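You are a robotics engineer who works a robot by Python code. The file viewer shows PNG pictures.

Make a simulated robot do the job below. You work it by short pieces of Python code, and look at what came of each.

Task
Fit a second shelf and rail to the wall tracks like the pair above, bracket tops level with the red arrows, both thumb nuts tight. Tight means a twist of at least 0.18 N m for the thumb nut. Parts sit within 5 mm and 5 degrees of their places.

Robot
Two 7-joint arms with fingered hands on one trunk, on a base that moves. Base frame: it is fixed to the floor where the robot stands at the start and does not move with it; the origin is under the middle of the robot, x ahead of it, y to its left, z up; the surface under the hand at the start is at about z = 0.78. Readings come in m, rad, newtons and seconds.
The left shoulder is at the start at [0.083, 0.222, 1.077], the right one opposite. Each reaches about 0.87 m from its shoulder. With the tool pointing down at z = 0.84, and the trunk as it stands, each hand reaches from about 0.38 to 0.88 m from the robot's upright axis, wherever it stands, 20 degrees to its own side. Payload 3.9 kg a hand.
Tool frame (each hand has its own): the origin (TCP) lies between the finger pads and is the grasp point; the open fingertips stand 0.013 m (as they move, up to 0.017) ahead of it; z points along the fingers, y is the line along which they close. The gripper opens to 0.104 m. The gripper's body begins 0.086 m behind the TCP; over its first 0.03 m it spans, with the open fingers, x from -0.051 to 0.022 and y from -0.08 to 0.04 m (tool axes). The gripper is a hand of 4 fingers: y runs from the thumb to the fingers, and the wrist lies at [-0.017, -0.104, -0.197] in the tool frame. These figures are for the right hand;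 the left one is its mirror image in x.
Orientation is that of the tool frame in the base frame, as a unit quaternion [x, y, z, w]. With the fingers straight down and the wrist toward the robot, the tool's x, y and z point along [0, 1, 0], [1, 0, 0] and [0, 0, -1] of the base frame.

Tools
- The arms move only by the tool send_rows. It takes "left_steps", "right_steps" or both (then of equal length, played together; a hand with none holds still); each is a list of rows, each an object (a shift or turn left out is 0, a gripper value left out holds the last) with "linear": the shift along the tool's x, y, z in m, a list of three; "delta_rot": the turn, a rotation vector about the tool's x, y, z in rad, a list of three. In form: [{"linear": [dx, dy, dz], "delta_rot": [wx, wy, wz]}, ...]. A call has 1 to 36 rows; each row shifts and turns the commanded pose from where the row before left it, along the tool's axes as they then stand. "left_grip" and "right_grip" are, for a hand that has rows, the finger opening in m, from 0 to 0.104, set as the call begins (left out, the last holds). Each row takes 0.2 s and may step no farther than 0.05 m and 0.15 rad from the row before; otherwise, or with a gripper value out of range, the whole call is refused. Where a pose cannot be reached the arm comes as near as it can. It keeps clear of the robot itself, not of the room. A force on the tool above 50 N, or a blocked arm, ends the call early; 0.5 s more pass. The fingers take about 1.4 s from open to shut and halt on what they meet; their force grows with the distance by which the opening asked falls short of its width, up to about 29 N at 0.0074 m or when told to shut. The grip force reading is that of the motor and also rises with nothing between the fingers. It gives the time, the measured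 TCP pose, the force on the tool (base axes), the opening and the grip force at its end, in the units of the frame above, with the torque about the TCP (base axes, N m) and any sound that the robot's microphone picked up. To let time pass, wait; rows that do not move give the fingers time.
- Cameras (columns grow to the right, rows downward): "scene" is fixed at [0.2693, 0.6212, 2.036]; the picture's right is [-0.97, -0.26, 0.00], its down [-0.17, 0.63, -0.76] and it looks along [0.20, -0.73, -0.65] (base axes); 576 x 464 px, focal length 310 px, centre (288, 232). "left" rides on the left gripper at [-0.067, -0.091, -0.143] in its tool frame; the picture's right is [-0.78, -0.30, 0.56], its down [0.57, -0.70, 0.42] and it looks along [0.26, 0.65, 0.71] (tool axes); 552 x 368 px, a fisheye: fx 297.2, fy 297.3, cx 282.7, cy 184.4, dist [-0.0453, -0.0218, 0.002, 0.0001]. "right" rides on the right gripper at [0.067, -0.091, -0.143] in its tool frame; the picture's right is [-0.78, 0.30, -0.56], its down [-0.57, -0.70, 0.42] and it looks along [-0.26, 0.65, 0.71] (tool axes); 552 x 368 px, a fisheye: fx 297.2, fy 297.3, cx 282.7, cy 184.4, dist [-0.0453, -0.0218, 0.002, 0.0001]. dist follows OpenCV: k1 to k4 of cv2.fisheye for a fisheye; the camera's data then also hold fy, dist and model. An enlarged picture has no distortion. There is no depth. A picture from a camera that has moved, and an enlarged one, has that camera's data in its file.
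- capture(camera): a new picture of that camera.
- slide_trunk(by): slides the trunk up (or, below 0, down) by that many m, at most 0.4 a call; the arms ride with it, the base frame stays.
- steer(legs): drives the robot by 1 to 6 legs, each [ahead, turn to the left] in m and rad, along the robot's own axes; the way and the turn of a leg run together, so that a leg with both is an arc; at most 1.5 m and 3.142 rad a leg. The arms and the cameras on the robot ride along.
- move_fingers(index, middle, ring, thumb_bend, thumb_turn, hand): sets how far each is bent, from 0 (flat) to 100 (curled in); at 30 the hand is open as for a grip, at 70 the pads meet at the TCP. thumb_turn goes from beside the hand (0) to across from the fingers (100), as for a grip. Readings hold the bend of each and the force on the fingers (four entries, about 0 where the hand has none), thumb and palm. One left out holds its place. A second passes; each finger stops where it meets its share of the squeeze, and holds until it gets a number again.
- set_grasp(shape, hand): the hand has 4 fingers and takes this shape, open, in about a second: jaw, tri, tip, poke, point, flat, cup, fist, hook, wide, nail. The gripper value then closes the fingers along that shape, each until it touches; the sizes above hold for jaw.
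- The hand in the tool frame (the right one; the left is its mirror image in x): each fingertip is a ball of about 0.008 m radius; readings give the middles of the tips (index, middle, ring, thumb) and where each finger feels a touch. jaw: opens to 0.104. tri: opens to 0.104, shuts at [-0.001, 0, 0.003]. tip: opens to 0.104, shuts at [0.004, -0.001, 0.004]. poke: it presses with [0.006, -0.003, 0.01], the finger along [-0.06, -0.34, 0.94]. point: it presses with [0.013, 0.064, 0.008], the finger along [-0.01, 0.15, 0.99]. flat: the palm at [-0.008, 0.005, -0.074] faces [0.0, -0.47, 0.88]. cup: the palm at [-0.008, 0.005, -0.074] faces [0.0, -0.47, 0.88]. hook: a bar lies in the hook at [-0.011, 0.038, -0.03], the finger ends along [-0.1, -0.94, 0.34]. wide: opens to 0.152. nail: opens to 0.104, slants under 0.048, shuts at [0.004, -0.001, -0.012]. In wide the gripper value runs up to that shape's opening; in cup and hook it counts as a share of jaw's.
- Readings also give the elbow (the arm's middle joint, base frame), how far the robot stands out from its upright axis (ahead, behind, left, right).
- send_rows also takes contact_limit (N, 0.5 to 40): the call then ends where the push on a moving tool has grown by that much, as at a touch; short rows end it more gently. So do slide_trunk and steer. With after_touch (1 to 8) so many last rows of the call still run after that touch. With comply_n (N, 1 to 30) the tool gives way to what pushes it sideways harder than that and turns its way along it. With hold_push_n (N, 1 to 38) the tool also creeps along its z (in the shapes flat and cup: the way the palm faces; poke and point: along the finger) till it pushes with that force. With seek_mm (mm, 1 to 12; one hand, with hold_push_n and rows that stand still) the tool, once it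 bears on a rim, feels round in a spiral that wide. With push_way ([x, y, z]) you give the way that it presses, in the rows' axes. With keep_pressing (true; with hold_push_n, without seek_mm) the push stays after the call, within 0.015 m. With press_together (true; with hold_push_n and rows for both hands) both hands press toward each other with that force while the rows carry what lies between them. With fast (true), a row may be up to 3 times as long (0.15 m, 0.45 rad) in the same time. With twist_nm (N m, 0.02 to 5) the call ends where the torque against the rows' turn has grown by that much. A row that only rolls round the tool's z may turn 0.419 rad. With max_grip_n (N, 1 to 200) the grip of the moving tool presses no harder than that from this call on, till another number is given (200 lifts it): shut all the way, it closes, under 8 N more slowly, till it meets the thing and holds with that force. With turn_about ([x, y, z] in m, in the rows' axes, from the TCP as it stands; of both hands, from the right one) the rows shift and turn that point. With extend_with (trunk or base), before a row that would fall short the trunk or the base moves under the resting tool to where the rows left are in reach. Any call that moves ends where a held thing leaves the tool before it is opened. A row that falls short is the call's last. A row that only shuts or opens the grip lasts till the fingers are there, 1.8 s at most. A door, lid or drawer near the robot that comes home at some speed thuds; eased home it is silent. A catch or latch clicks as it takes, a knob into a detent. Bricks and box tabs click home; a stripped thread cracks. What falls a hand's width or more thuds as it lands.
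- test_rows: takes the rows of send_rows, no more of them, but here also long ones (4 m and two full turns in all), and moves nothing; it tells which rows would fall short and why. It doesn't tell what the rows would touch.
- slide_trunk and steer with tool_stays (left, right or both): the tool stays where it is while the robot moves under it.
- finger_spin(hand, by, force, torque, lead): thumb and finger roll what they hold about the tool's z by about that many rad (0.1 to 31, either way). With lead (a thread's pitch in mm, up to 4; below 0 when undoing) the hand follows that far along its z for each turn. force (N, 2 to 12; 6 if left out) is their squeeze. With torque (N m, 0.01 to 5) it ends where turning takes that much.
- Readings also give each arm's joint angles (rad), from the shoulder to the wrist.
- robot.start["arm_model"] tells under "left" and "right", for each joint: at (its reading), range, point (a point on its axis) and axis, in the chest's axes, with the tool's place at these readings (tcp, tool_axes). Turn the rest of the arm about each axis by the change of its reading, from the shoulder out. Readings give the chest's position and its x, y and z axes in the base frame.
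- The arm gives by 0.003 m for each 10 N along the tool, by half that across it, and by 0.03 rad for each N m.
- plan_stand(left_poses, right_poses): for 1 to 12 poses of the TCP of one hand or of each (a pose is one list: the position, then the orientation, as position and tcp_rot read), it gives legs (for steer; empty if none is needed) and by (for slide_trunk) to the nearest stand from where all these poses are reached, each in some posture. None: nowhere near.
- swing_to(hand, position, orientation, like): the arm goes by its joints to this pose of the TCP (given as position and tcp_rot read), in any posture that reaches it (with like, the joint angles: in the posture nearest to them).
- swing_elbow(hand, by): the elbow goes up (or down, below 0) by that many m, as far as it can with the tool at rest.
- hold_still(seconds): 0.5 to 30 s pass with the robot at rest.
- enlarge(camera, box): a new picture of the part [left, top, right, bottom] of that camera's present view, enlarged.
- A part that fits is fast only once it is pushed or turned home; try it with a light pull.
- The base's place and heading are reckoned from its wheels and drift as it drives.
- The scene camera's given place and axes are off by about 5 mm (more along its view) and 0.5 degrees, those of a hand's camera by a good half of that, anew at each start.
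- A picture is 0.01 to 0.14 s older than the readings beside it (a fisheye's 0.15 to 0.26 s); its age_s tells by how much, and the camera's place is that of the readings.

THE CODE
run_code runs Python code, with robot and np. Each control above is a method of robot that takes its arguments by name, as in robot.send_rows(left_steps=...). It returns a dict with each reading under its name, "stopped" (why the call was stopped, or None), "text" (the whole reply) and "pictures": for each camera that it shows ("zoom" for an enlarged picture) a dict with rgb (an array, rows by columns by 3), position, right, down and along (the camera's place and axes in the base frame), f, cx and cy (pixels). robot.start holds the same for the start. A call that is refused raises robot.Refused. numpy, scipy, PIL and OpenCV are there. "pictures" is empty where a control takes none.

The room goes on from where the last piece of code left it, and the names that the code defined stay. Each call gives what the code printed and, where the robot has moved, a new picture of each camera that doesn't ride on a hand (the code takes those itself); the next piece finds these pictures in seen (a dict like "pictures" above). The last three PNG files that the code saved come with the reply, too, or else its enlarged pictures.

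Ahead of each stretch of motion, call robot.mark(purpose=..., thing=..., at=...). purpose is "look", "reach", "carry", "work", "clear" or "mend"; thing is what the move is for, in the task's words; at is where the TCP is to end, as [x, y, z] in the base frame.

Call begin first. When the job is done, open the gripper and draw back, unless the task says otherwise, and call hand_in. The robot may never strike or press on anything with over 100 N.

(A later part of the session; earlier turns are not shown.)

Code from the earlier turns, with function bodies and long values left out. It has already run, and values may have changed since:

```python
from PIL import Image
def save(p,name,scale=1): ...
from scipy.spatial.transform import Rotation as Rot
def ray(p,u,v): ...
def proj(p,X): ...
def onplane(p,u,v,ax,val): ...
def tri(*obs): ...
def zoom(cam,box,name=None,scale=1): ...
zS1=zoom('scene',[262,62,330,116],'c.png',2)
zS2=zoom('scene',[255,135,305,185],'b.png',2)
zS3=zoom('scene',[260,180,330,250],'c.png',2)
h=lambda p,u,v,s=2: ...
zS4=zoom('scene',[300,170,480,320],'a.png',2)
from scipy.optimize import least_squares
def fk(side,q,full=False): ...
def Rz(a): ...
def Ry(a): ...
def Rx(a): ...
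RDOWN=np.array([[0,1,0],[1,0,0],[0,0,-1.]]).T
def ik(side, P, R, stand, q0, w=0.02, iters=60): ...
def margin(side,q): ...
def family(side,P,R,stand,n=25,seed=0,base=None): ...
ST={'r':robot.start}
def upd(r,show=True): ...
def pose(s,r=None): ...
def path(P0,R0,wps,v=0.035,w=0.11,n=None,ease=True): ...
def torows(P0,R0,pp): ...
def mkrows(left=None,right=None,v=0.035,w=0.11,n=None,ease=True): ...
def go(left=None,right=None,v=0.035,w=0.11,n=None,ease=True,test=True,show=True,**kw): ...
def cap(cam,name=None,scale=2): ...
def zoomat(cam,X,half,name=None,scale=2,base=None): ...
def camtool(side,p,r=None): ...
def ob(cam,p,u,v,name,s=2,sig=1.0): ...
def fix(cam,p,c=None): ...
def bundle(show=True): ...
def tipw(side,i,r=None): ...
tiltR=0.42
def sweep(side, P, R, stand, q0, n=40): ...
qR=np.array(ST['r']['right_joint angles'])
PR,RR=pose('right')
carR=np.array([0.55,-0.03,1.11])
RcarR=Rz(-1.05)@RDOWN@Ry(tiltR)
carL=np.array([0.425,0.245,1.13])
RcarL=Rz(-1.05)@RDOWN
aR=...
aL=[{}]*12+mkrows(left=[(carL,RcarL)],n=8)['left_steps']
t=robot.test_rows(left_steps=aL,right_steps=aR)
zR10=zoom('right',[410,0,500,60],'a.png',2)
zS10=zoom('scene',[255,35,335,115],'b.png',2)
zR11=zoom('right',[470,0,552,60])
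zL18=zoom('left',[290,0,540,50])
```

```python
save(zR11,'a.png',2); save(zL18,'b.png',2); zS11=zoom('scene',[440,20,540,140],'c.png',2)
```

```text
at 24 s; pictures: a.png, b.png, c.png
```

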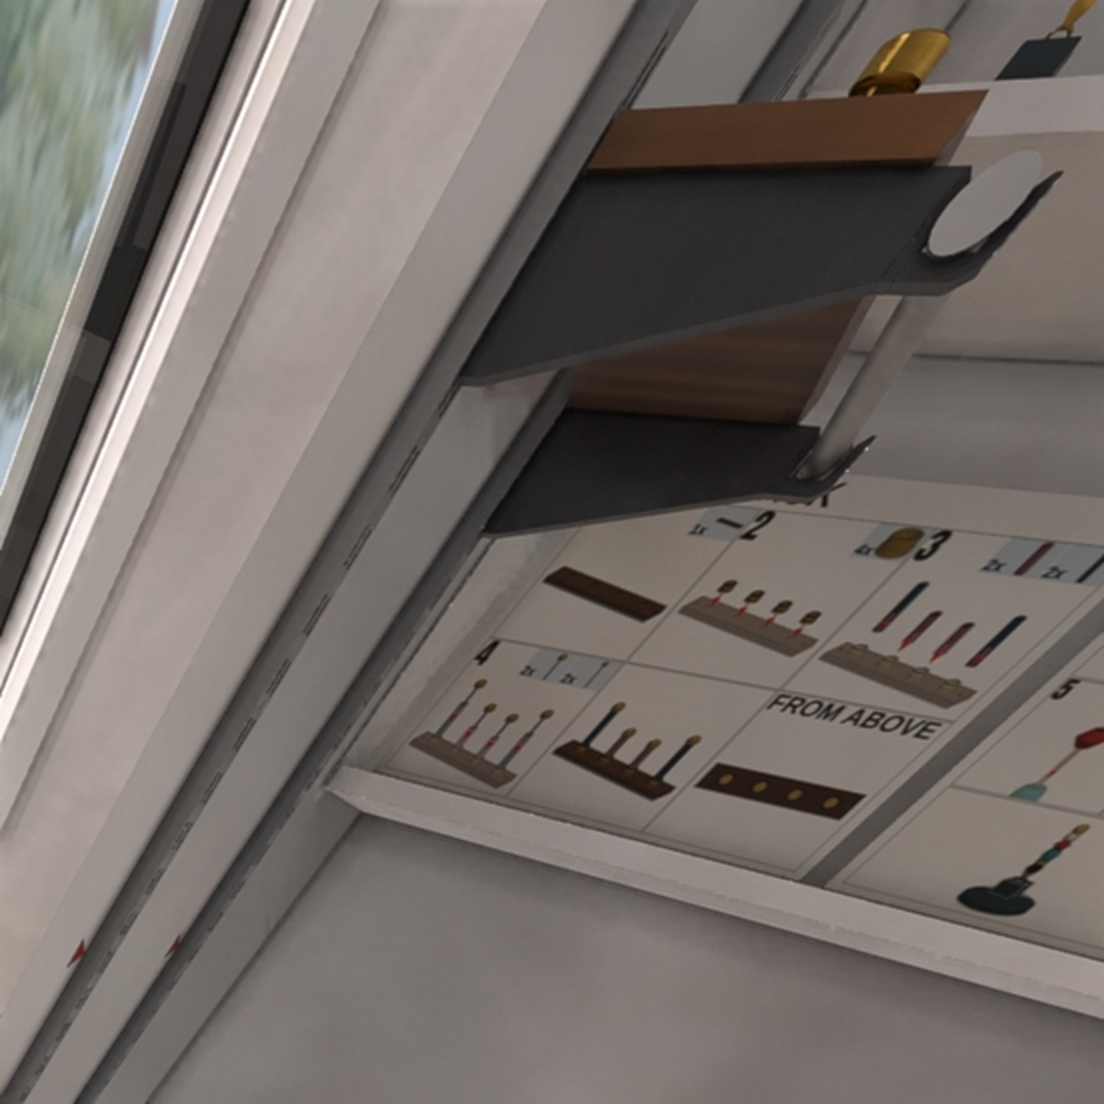

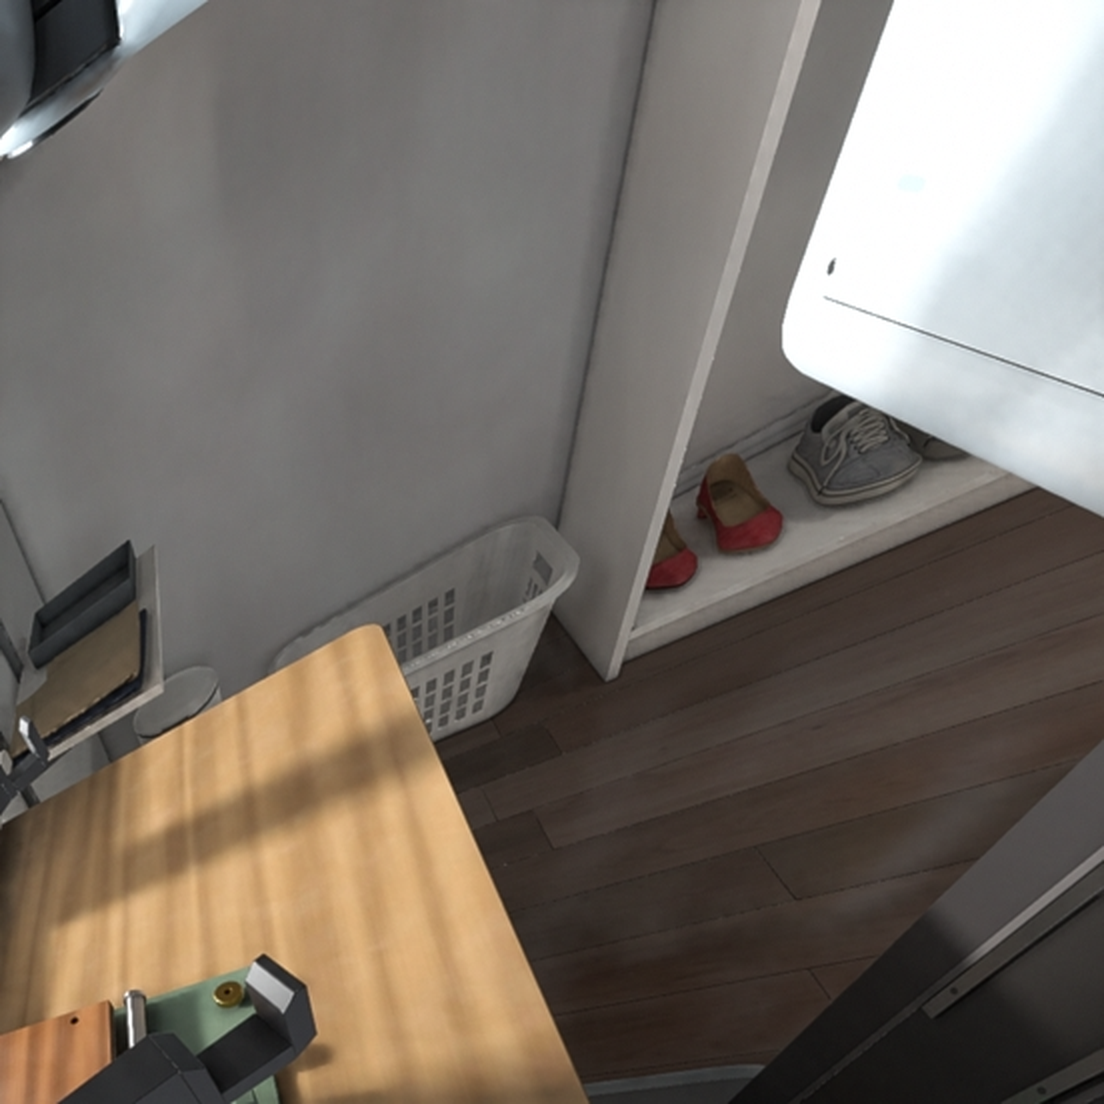

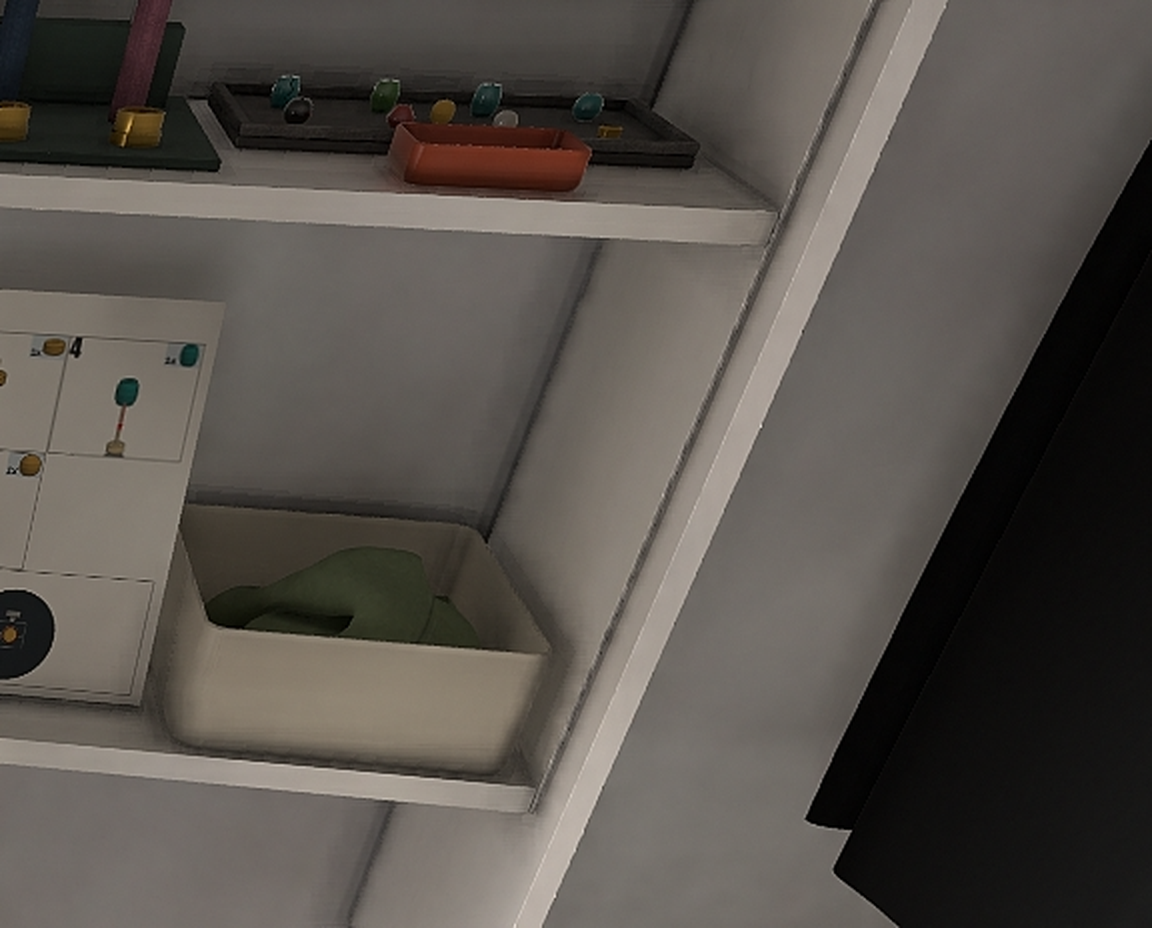

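```python
for n,l in {
 'arLtop':[('right',zR10,245,544),('scene',zS2,354,568)],'arLbot':[('right',zR10,211,605),('scene',zS2,358,638)],
 'arRtop':[('right',zR10,443,536),('scene',zS2,657,108)],'arRbot':[('right',zR10,413,585),('scene',zS2,658,173)],
 'upBL':[('right',zR11,622,111),('scene',zS1,155,523)],'upFL':[('right',zR11,990,89),('scene',zS1,655,567)],
 'upFLb':[('right',zR11,935,162),('scene',zS1,653,626)],
 'upBrB':[('right',zR11,461,383),('scene',zS1,161,795)],
 'divfoot':[('left',zL18,612,681),('scene',zS4,783,678)],
 'lowFR':[('left',zL18,156,545),('scene',zS3,1110,85)],
}.items():
    for c,p,u,v in l: ob(c,p,u,v,n,sig=1.5)
PT=bundle()
for k in ('arLtop','arLbot','arRtop','arRbot','upBL','upFL','upFLb','upBrB','divfoot','lowFR','tabC'): print(k,PT[k])
print('closet shelf left front',tri(h(fix('right',zR10),777,187),h(fix('scene',zS10),548,805)),onplane(*h(fix('right',zR10),738,232),0,0.79))
print('basket rim',tri(h(fix('left',zL18),570,585),h(fix('scene',zS4),750,520)))
print('table corner',onplane(*h(fix('left',zL18),380,626),2,0.779))
print('low shelf front near',onplane(*h(fix('left',zL18),163,685),2,PT['lowFR'][2]))
print('closet shelf right',onplane(*h(fix('scene',zS11),533,785),0,PT['divfoot'][0]+0.012))
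```

```text
left [ 0.0023 -0.0019  0.0051  0.0043  0.002  -0.0068] sd [0.0009 0.0012 0.0008 0.0024 0.0018 0.0012]
right [-0.0028 -0.0014 -0.0009 -0.0008  0.0051  0.0026] sd [0.001  0.0013 0.0011 0.0031 0.0029 0.0019]
scene [ 0.0007  0.0031  0.0055  0.0043 -0.0046 -0.0059] sd [0.0038 0.0051 0.0036 0.0037 0.0027 0.0021]
big: [] rms 0.4584558952023233
arLtop [ 0.7972 -0.8749  1.1767]
arLbot [ 0.797  -0.8754  1.1524]
arRtop [ 0.7979 -1.2148  1.1781]
arRbot [ 0.7975 -1.2152  1.1539]
upBL [ 0.7739 -0.9026  1.5645]
upFL [ 0.6246 -0.9018  1.5647]
upFLb [ 0.6249 -0.903   1.5481]
upBrB [ 0.7777 -0.9125  1.4836]
divfoot [-0.3803 -1.3654  0.0167]
lowFR [ 0.453  -1.3799  0.7917]
tabC [0.7919 0.3751 0.779 ]
closet shelf left front (array([ 0.7937, -1.4086,  1.3466]), [0.0022, 0.0022]) [ 0.79   -1.3821  1.3254]
basket rim (array([-0.2702, -1.3881,  0.2712]), [0.0022, 0.0022])
table corner [ 0.1782 -0.6462  0.779 ]
low shelf front near [ 0.4514 -0.7892  0.7917]
closet shelf right [-0.3683 -1.4406  1.3412]
at 24 s; pictures: none, as the robot has not moved
```

```python
def sim(s,legs):
    x,y,t=s
    for a,w in legs:
        if abs(w)<1e-6: x+=a*np.cos(t); y+=a*np.sin(t)
        else:
            r=a/w; x+=r*(np.sin(t+w)-np.sin(t)); y-=r*(np.cos(t+w)-np.cos(t)); t+=w
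    return np.array([x,y,t])
def legs_out(s,g,a1=-0.12,a3=0.33):
    f=lambda v:[[a1,v[0]],[v[1],0.],[a3,g[2]-s[2]-v[0]]]
    v=least_squares(lambda v:sim(s,f(v))[:2]-g[:2],[-1.5,0.6]).x
    return np.round(f(v),4).tolist()
WALL=np.array([0.11,-0.85,-0.52])
s0=np.array(ST['r']['robot x, y, heading']); legs=legs_out(s0,WALL); print(legs,sim(s0,legs))
robot.mark(purpose='carry',thing='bracket',at=[0.573,-1.148,1.11])
r=upd(robot.steer(legs=legs))
L6=cap('left','a.png'); R6=cap('right','b.png')
```

```text
[[-0.12, -1.5381], [0.6528, 0.0], [0.33, 1.0141]] [ 0.11 -0.85 -0.52]
stopped: None | clock 34.3 | base [0.1027, -0.8386, -0.533] chest [0.1053, -0.8377, 1.2229]
  left [0.5966, -0.8448, 1.129] [1.0, -0.005, 0.002, 0.003] F [-1.0, -0.3, -0.7] T [0.0, 0.02, -0.01] open 0.0121 gf 29.3 ff [17.1, 7.4, 2.7, 0.0, 27.2, 0.0]
     q [0.227, 1.059, 0.328, 2.37, 1.71, -1.663, -0.155] elbow [0.4793, -0.5023, 1.1002]
  right [0.563, -1.1428, 1.1118] [0.979, -0.009, 0.206, 0.003] F [-0.2, 0.2, -1.5] T [-0.03, -0.01, -0.04] open 0.0089 gf 29.5 ff [15.7, 8.5, 2.7, 0.0, 27.1, 0.0]
     q [1.702, 0.829, -1.319, 1.812, -2.033, 1.778, -0.689] elbow [0.2417, -1.2929, 1.3203]
at 34 s; pictures: scene, a.png, b.png
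```

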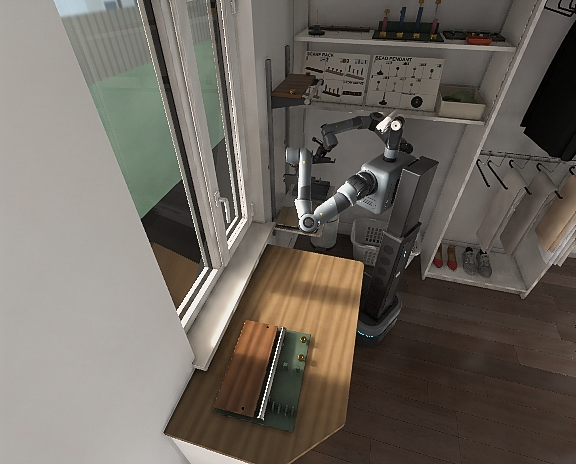

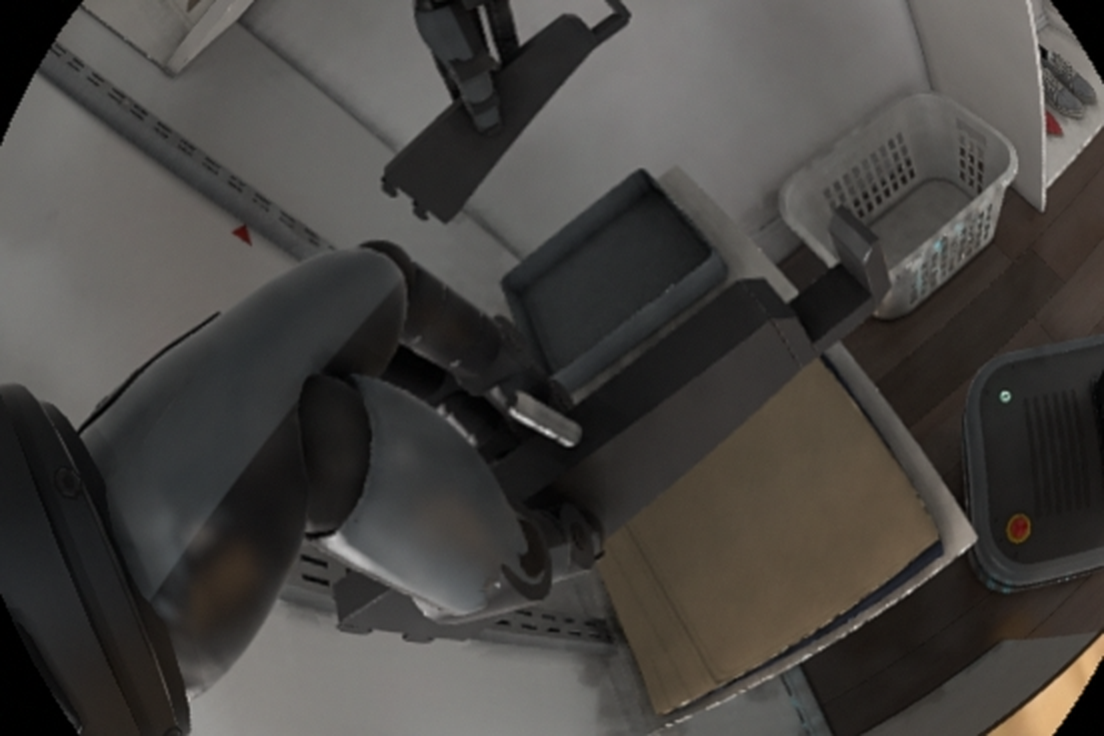

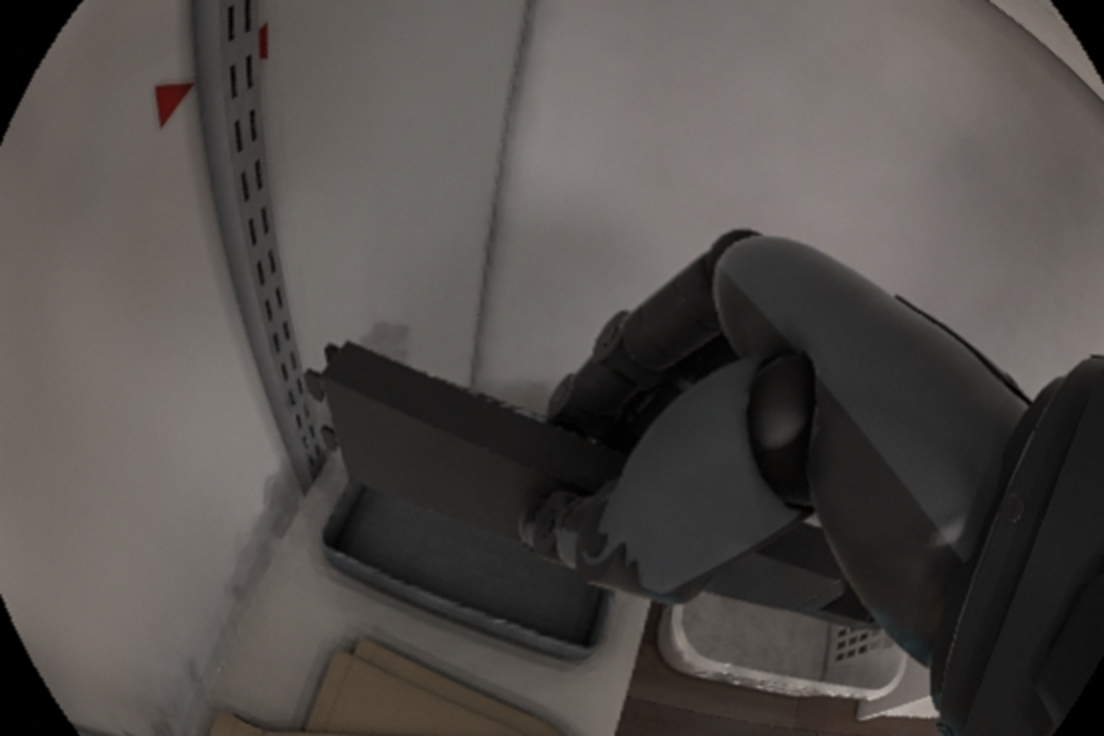

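```python
def sv(p,name,scale=2,gain=None):
    a=p['rgb'].astype(float); g=gain or min(4,235/np.percentile(a,99.5))
    im=Image.fromarray(np.clip(a*g,0,255).astype(np.uint8)); im=im.resize((int(im.width*scale),int(im.height*scale)),Image.LANCZOS)
    if name: im.save(name)
    return im
def zm(cam,box,name=None,scale=2,gain=None):
    p=robot.enlarge(camera=cam,box=box)['pictures']['zoom']
    if name: sv(p,name,scale,gain)
    return p
wR1=zm('right',[65,0,165,100],'a.png')
wL1=zm('left',[90,70,170,150],'b.png')
wL2=zm('left',[130,255,240,345],'c.png')
```

```text
at 34 s; pictures: a.png, b.png, c.png
```

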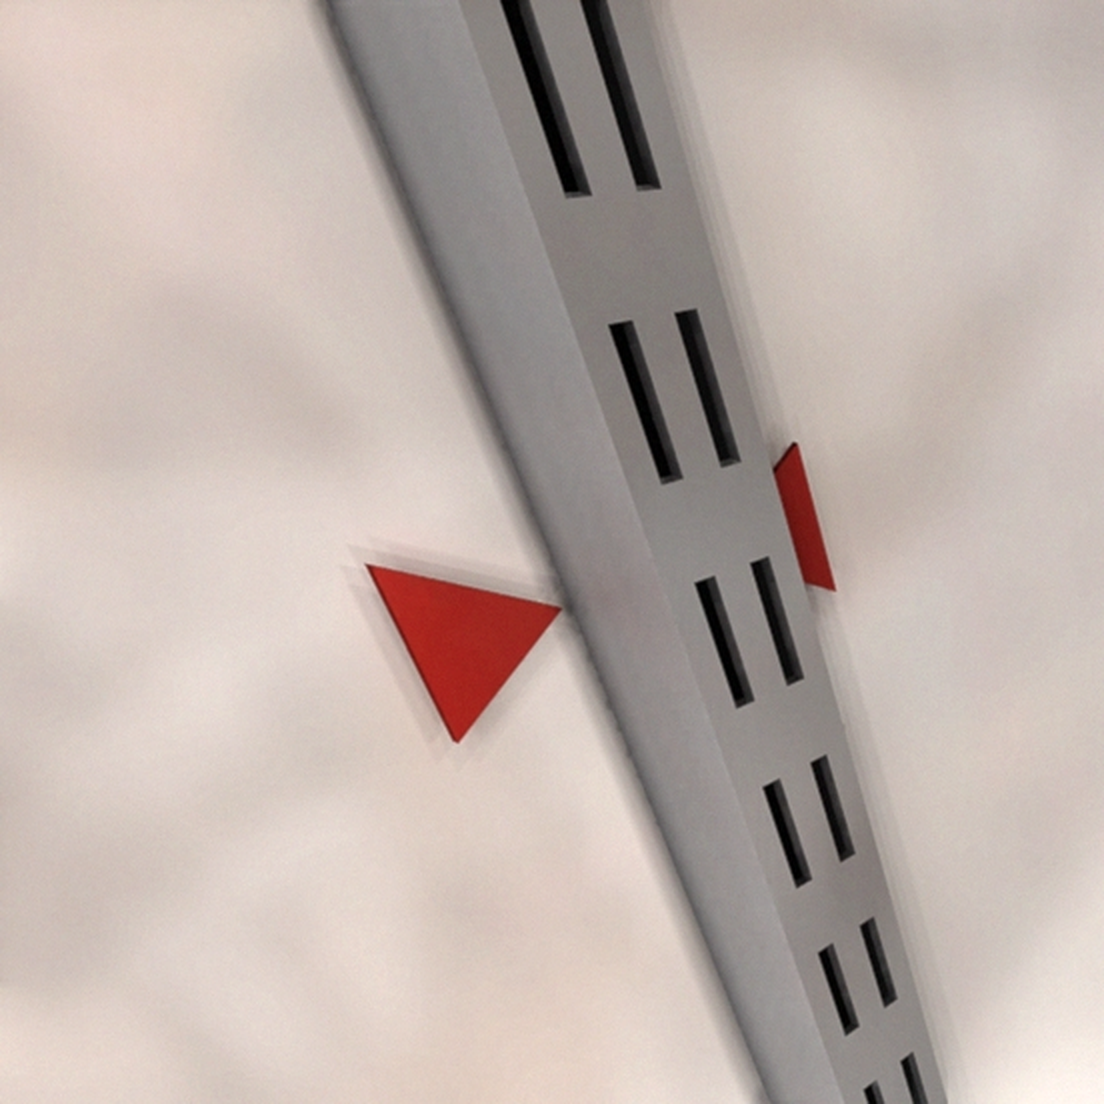

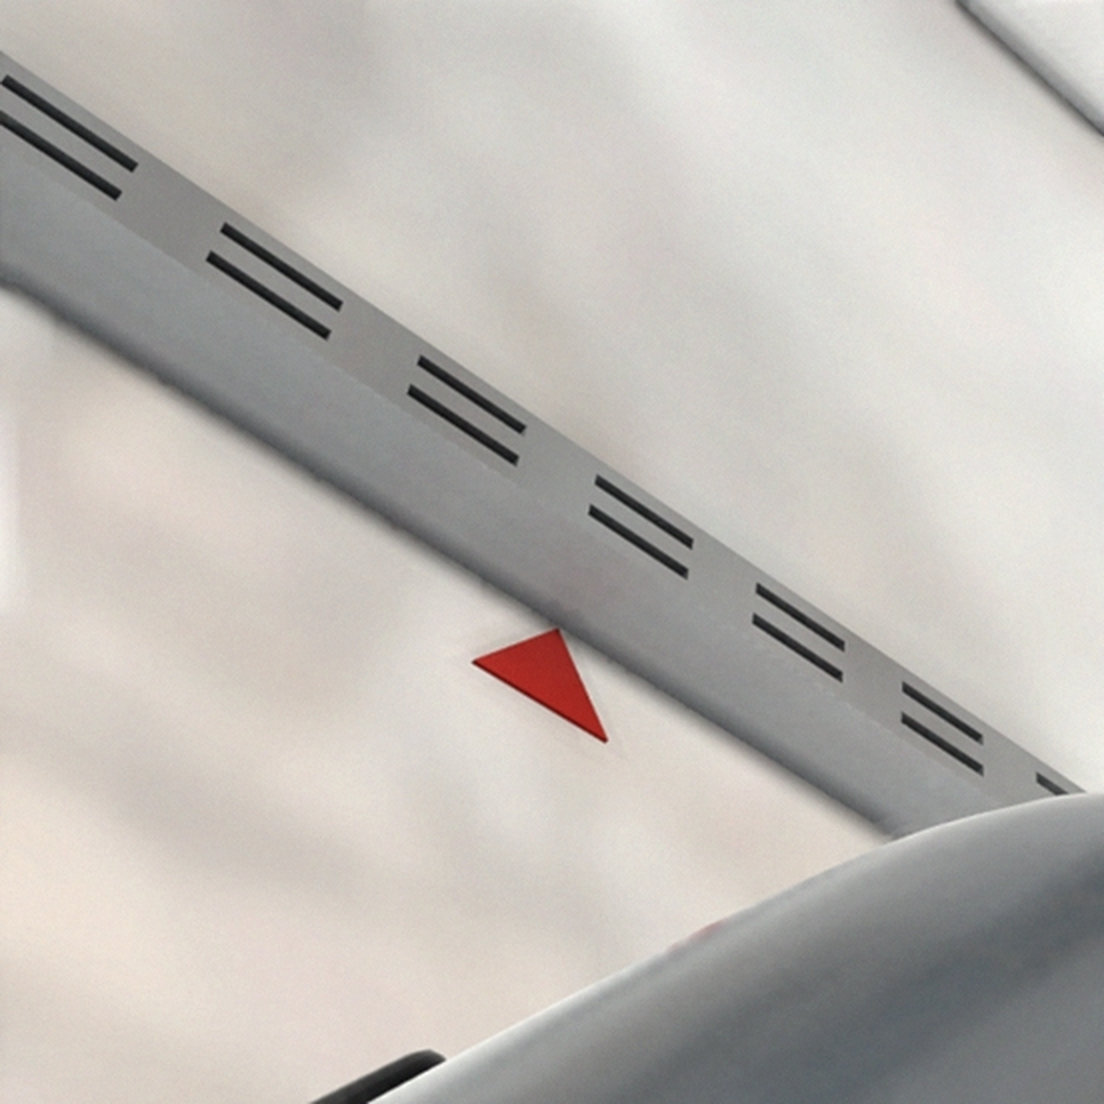

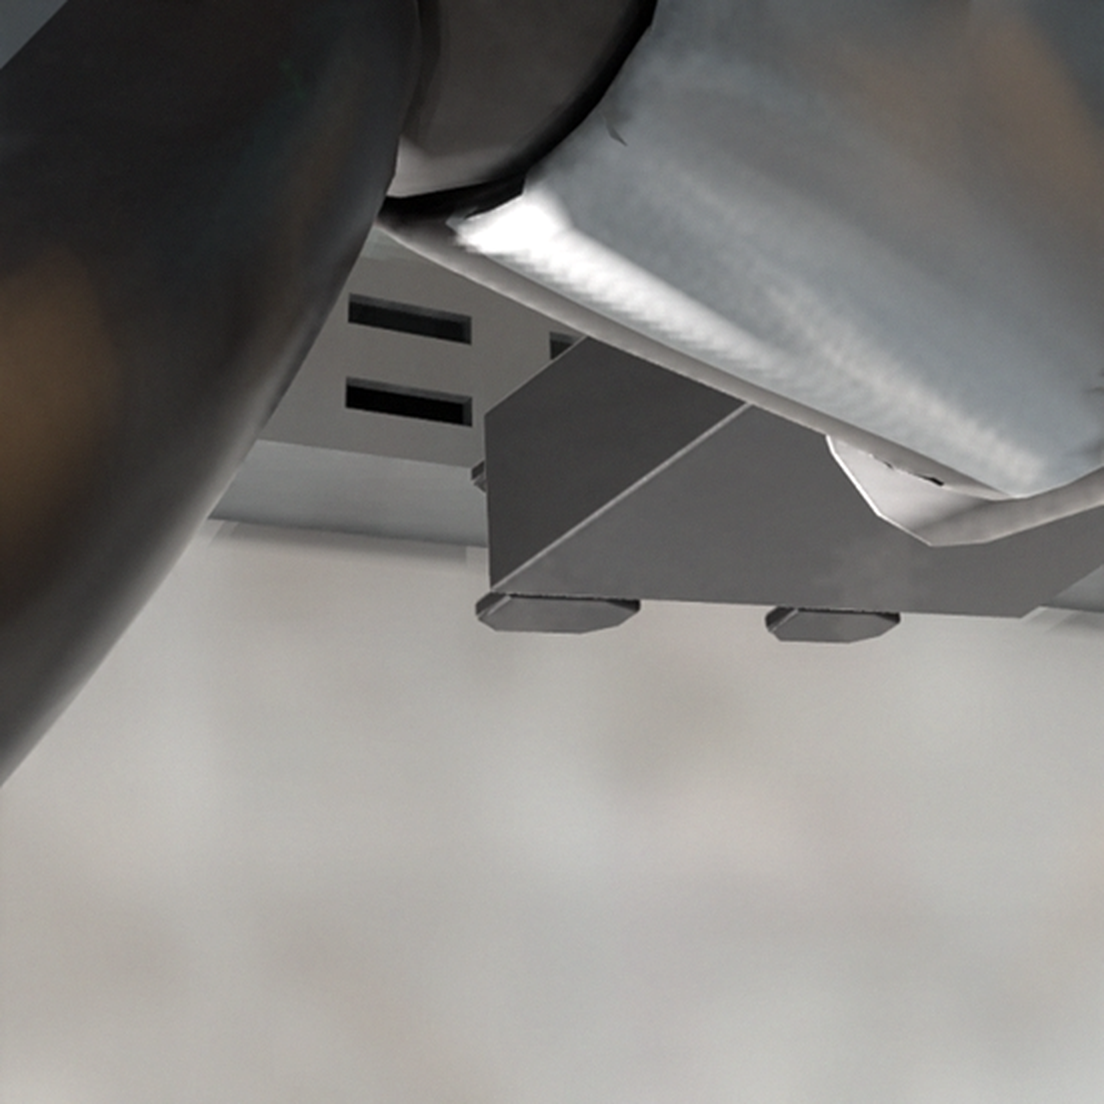

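```python
a=fix('right',wR1); b=fix('left',wL1)
for n,(p1,p2) in {'arrow top':((366,564),(472,662)),'arrow bot':((458,743),(607,741)),'arrow tip':((562,607),(559,629)),
 'A near top-left':((609,324),(408,395)),'A far top-right':((696,309),(421,355)),'A near bot-left':((662,485),(516,465)),'A far bot-right':((740,462),(526,425)),
 'B near top-left':((695,582),(588,515)),'B far top-right':((768,557),(598,475)),'B near bot-left':((737,709),(686,578)),'B far bot-right':((804,680),(693,539)),
 'C near top-left':((763,788),(752,622)),'C far bot-right':((855,855),(845,642))}.items():
    print(n,tri(h(a,*p1),h(b,*p2)))
wR2=zm('right',[135,160,220,245],'a.png')
wL3=zm('left',[180,50,250,120],'b.png')
wL4=zm('left',[255,0,325,50],'c.png')
```

```text
arrow top (array([ 0.7965, -1.2123,  1.1702]), [0.0002, 0.0002])
arrow bot (array([ 0.796 , -1.2125,  1.146 ]), [0.0001, 0.0001])
arrow tip (array([ 0.7964, -1.2393,  1.1579]), [0.0003, 0.0003])
A near top-left (array([ 0.7775, -1.2478,  1.1974]), [0.0003, 0.0003])
A far top-right (array([ 0.7774, -1.2642,  1.1975]), [0.0003, 0.0003])
A near bot-left (array([ 0.7764, -1.2468,  1.1787]), [0.0001, 0.0001])
A far bot-right (array([ 0.7766, -1.2633,  1.1787]), [0.0001, 0.0001])
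B near top-left (array([ 0.7772, -1.2478,  1.165 ]), [0.0001, 0.0001])
B far top-right (array([ 0.7771, -1.264 ,  1.165 ]), [0.0002, 0.0002])
B near bot-left (array([ 0.776 , -1.2467,  1.1465]), [0.0001, 0.0001])
B far bot-right (array([ 0.7764, -1.2633,  1.1461]), [0.0001, 0.0001])
C near top-left (array([ 0.7758, -1.2465,  1.1332]), [0.0001, 0.0001])
C far bot-right (array([ 0.7761, -1.2633,  1.1138]), [0.0001, 0.0001])
at 34 s; pictures: a.png, b.png, c.png
```

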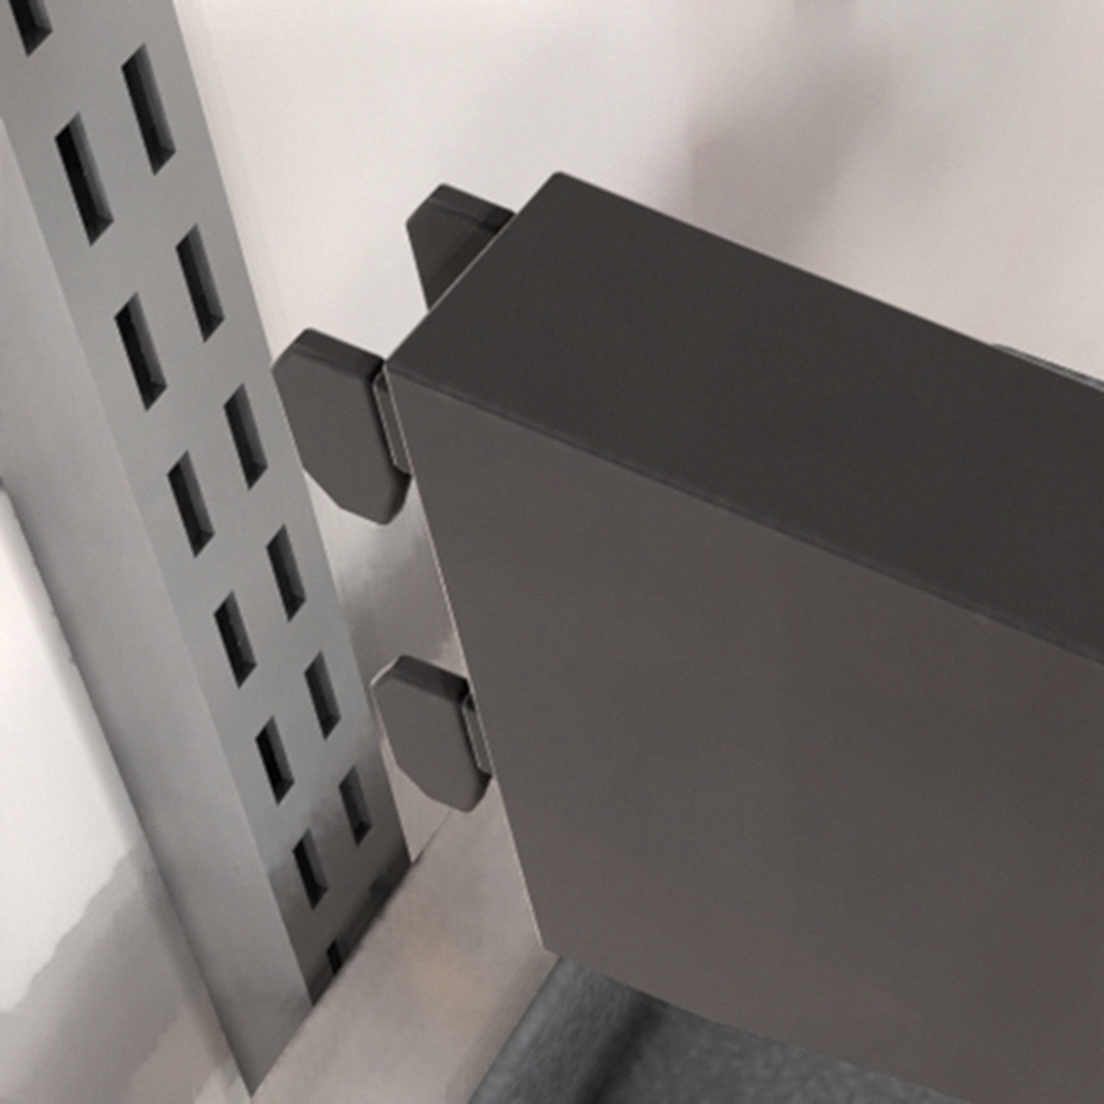

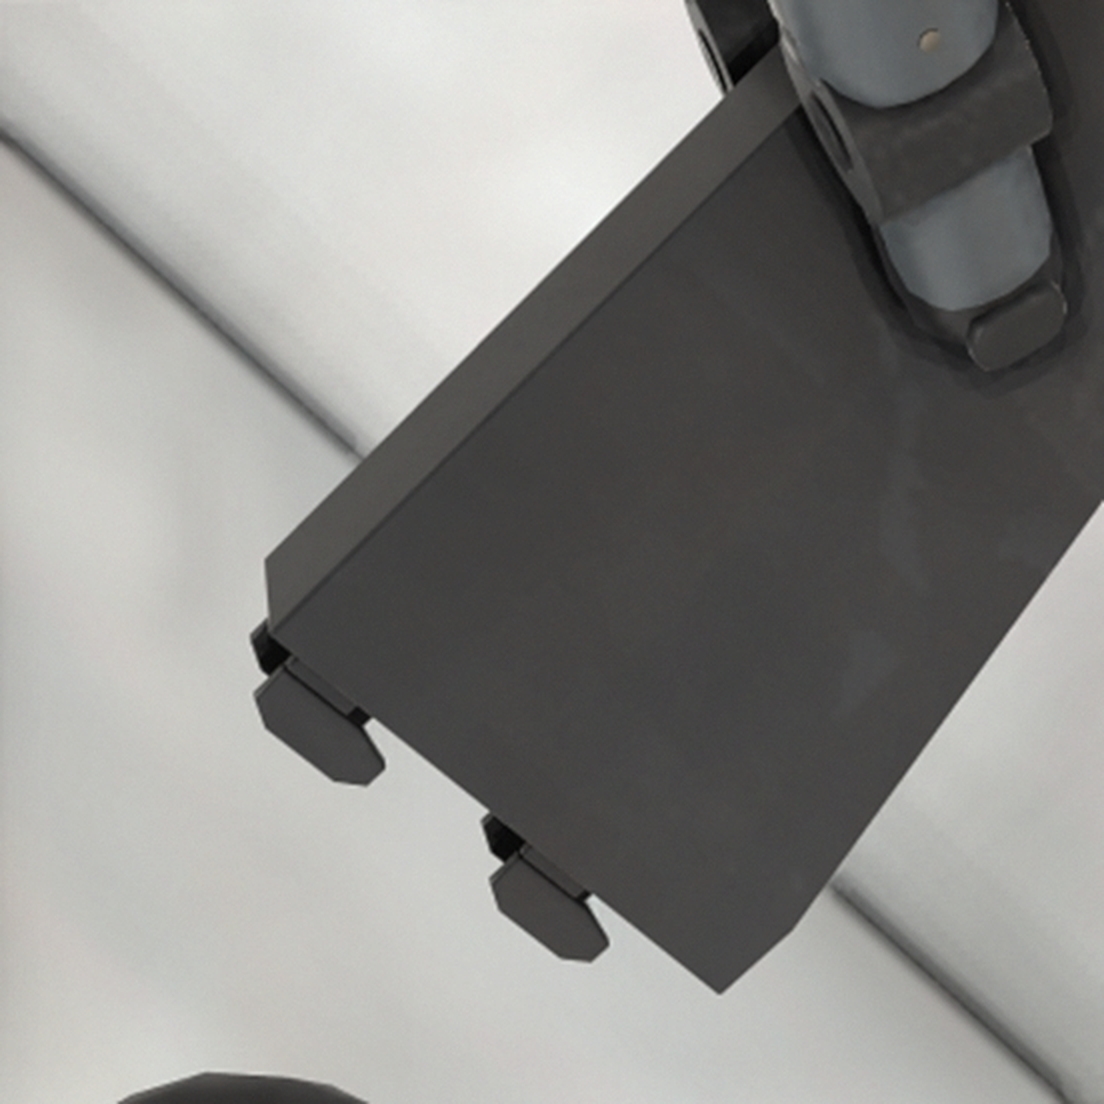

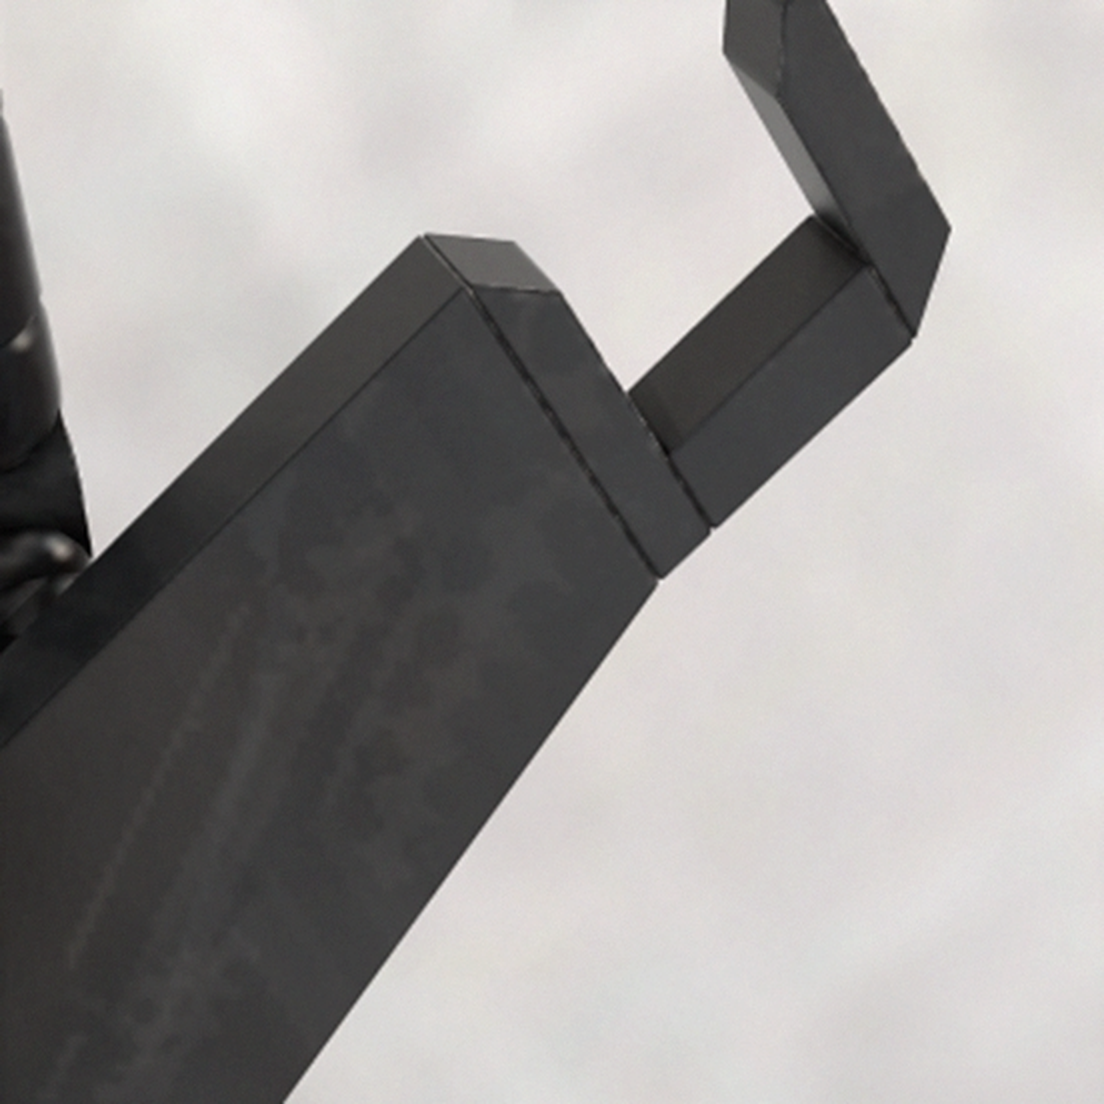

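```python
a=fix('right',wR2); b=fix('left',wL3); c=fix('left',wL4)
pts={}
for n,(p1,p2) in {'topN':((385,367),(272,634)),'topF':((557,171),(265,559)),'botN':((542,947),(720,994)),'hookU_tiptop':((272,372),(254,696)),'hookU_bot':((386,524),(386,766)),'hookL_tiptop':((371,684),(489,880)),'hookL_bot':((470,812),(609,943))}.items():
    pts[n]=tri(h(a,*p1),h(b,*p2)); print(n,pts[n])
# bracket frame: origin top/back/middle, X toward the wall, Y left (thumb side), Z up
BM={'topN':[0,.008,0],'topF':[0,-.008,0],'botN':[0,.008,-.065],'seamN':[-.168,.008,0],'seamF':[-.168,-.008,0],'seamNb':[-.168,.008,-.03],'stud':[-.1095,0,.025],'tipN':[-.203,.008,-.001],'tipF':[-.203,-.008,-.001]}
def fitpose(obs,P0,R0,M=BM,prior=None,show=True):
    def res(x):
        R=R0@Rot.from_rotvec(x[3:]).as_matrix(); P=P0+x[:3]; r=[]
        for p,u,v,n in obs:
            Y=P+R@np.array(M[n] if isinstance(n,str) else n); o,d=ray(p,u,v); e=Y-o; r.append((e-(e@d)*d)/0.0003)
        if prior is not None: r.append(x/np.array(prior))
        return np.concatenate(r)
    s=least_squares(res,np.zeros(6),x_scale=0.001)
    if show: print('res mm',(np.linalg.norm(s.fun[:3*len(obs)].reshape(-1,3),axis=1)*0.3).round(2),'sd',np.sqrt(np.diag(np.linalg.inv(s.jac.T@s.jac))))
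    return P0+s.x[:3],R0@Rot.from_rotvec(s.x[3:]).as_matrix()
wR3=zm('right',[370,250,450,330],'a.png')
wL5=zm('left',[360,95,455,190],'b.png')
wL6=zm('left',[245,180,305,235],'c.png')
obs=[(*h(a,385,367),'topN'),(*h(a,557,171),'topF'),(*h(a,542,947),'botN'),(*h(b,272,634),'topN'),(*h(b,265,559),'topF'),(*h(b,720,994),'botN'),(*h(c,468,289),'seamN'),(*h(c,423,235),'seamF'),(*h(c,659,580),'seamNb')]
Pb,Rb=fitpose(obs,pts['topN'][0],np.eye(3)); print(Pb,Rot.from_matrix(Rb).as_rotvec())
def inplane(p,u,v,P,R,ax,val):
    o,d=ray(p,u,v); o=R.T@(o-P); d=R.T@d; return o+d*(val-o[ax])/d[ax]
for uv in [(254,696),(262,727),(334,783),(367,786),(386,766),(362,725),(373,716),(283,668),(489,880),(497,910),(560,959),(591,962),(609,943),(595,893),(720,994),(793,930)]:
    print(uv,inplane(*h(b,*uv),Pb,Rb,1,0.0072)*1000)
for uv in [(659,580),(712,530),(560,292),(672,452),(870,264),(914,339),(951,230),(778,98)]:
    print(uv,inplane(*h(c,*uv),Pb,Rb,1,0.008)*1000)
```

```text
topN (array([ 0.6479, -1.1402,  1.1238]), [0.0004, 0.0004])
topF (array([ 0.647 , -1.1561,  1.1239]), [0.0004, 0.0004])
botN (array([ 0.6455, -1.14  ,  1.0604]), [0.0003, 0.0003])
hookU_tiptop (array([ 0.6541, -1.1392,  1.121 ]), [0.0002, 0.0002])
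hookU_bot (array([ 0.6513, -1.1416,  1.1052]), [0.0003, 0.0003])
hookL_tiptop (array([ 0.6533, -1.1398,  1.0892]), [0.0, 0.0])
hookL_bot (array([ 0.65  , -1.1414,  1.0734]), [0.0003, 0.0003])
res mm [0.38 0.55 0.27 0.44 0.39 0.83 0.28 0.28 0.29] sd [0.0002 0.0003 0.0002 0.0056 0.0041 0.0103]
[ 0.6473 -1.1478  1.1243] [-0.0147  0.0284 -0.0465]
(254, 696) [ 7.4375  7.2    -3.5996]
(262, 727) [ 9.6366  7.2    -6.4521]
(334, 783) [  9.5911   7.2    -15.9727]
(367, 786) [  7.4983   7.2    -18.6703]
(386, 766) [  4.3218   7.2    -18.534 ]
(362, 725) [  2.3764   7.2    -13.6038]
(373, 716) [  0.7945   7.2    -13.7292]
(283, 668) [ 2.9457  7.2    -3.6404]
(489, 880) [  7.2711   7.2    -35.6347]
(497, 910) [  9.5032   7.2    -38.8042]
(560, 959) [  9.4591   7.2    -48.1252]
(591, 962) [  7.3979   7.2    -50.9223]
(609, 943) [  4.2119   7.2    -50.695 ]
(595, 893) [  0.5622   7.2    -45.1568]
(720, 994) [  0.5484   7.2    -64.5884]
(793, 930) [-11.2105   7.2    -64.7245]
(659, 580) [-168.1185    8.      -29.7125]
(712, 530) [-174.1453    8.      -29.7117]
(560, 292) [-173.8124    8.       -5.4994]
(672, 452) [-174.7227    8.      -22.1117]
(870, 264) [-196.3888    8.      -22.175 ]
(914, 339) [-196.5688    8.      -29.6801]
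(951, 230) [-203.4094    8.      -24.9093]
(778, 98) [-196.376     8.       -6.6616]
at 34 s; pictures: a.png, b.png, c.png
```

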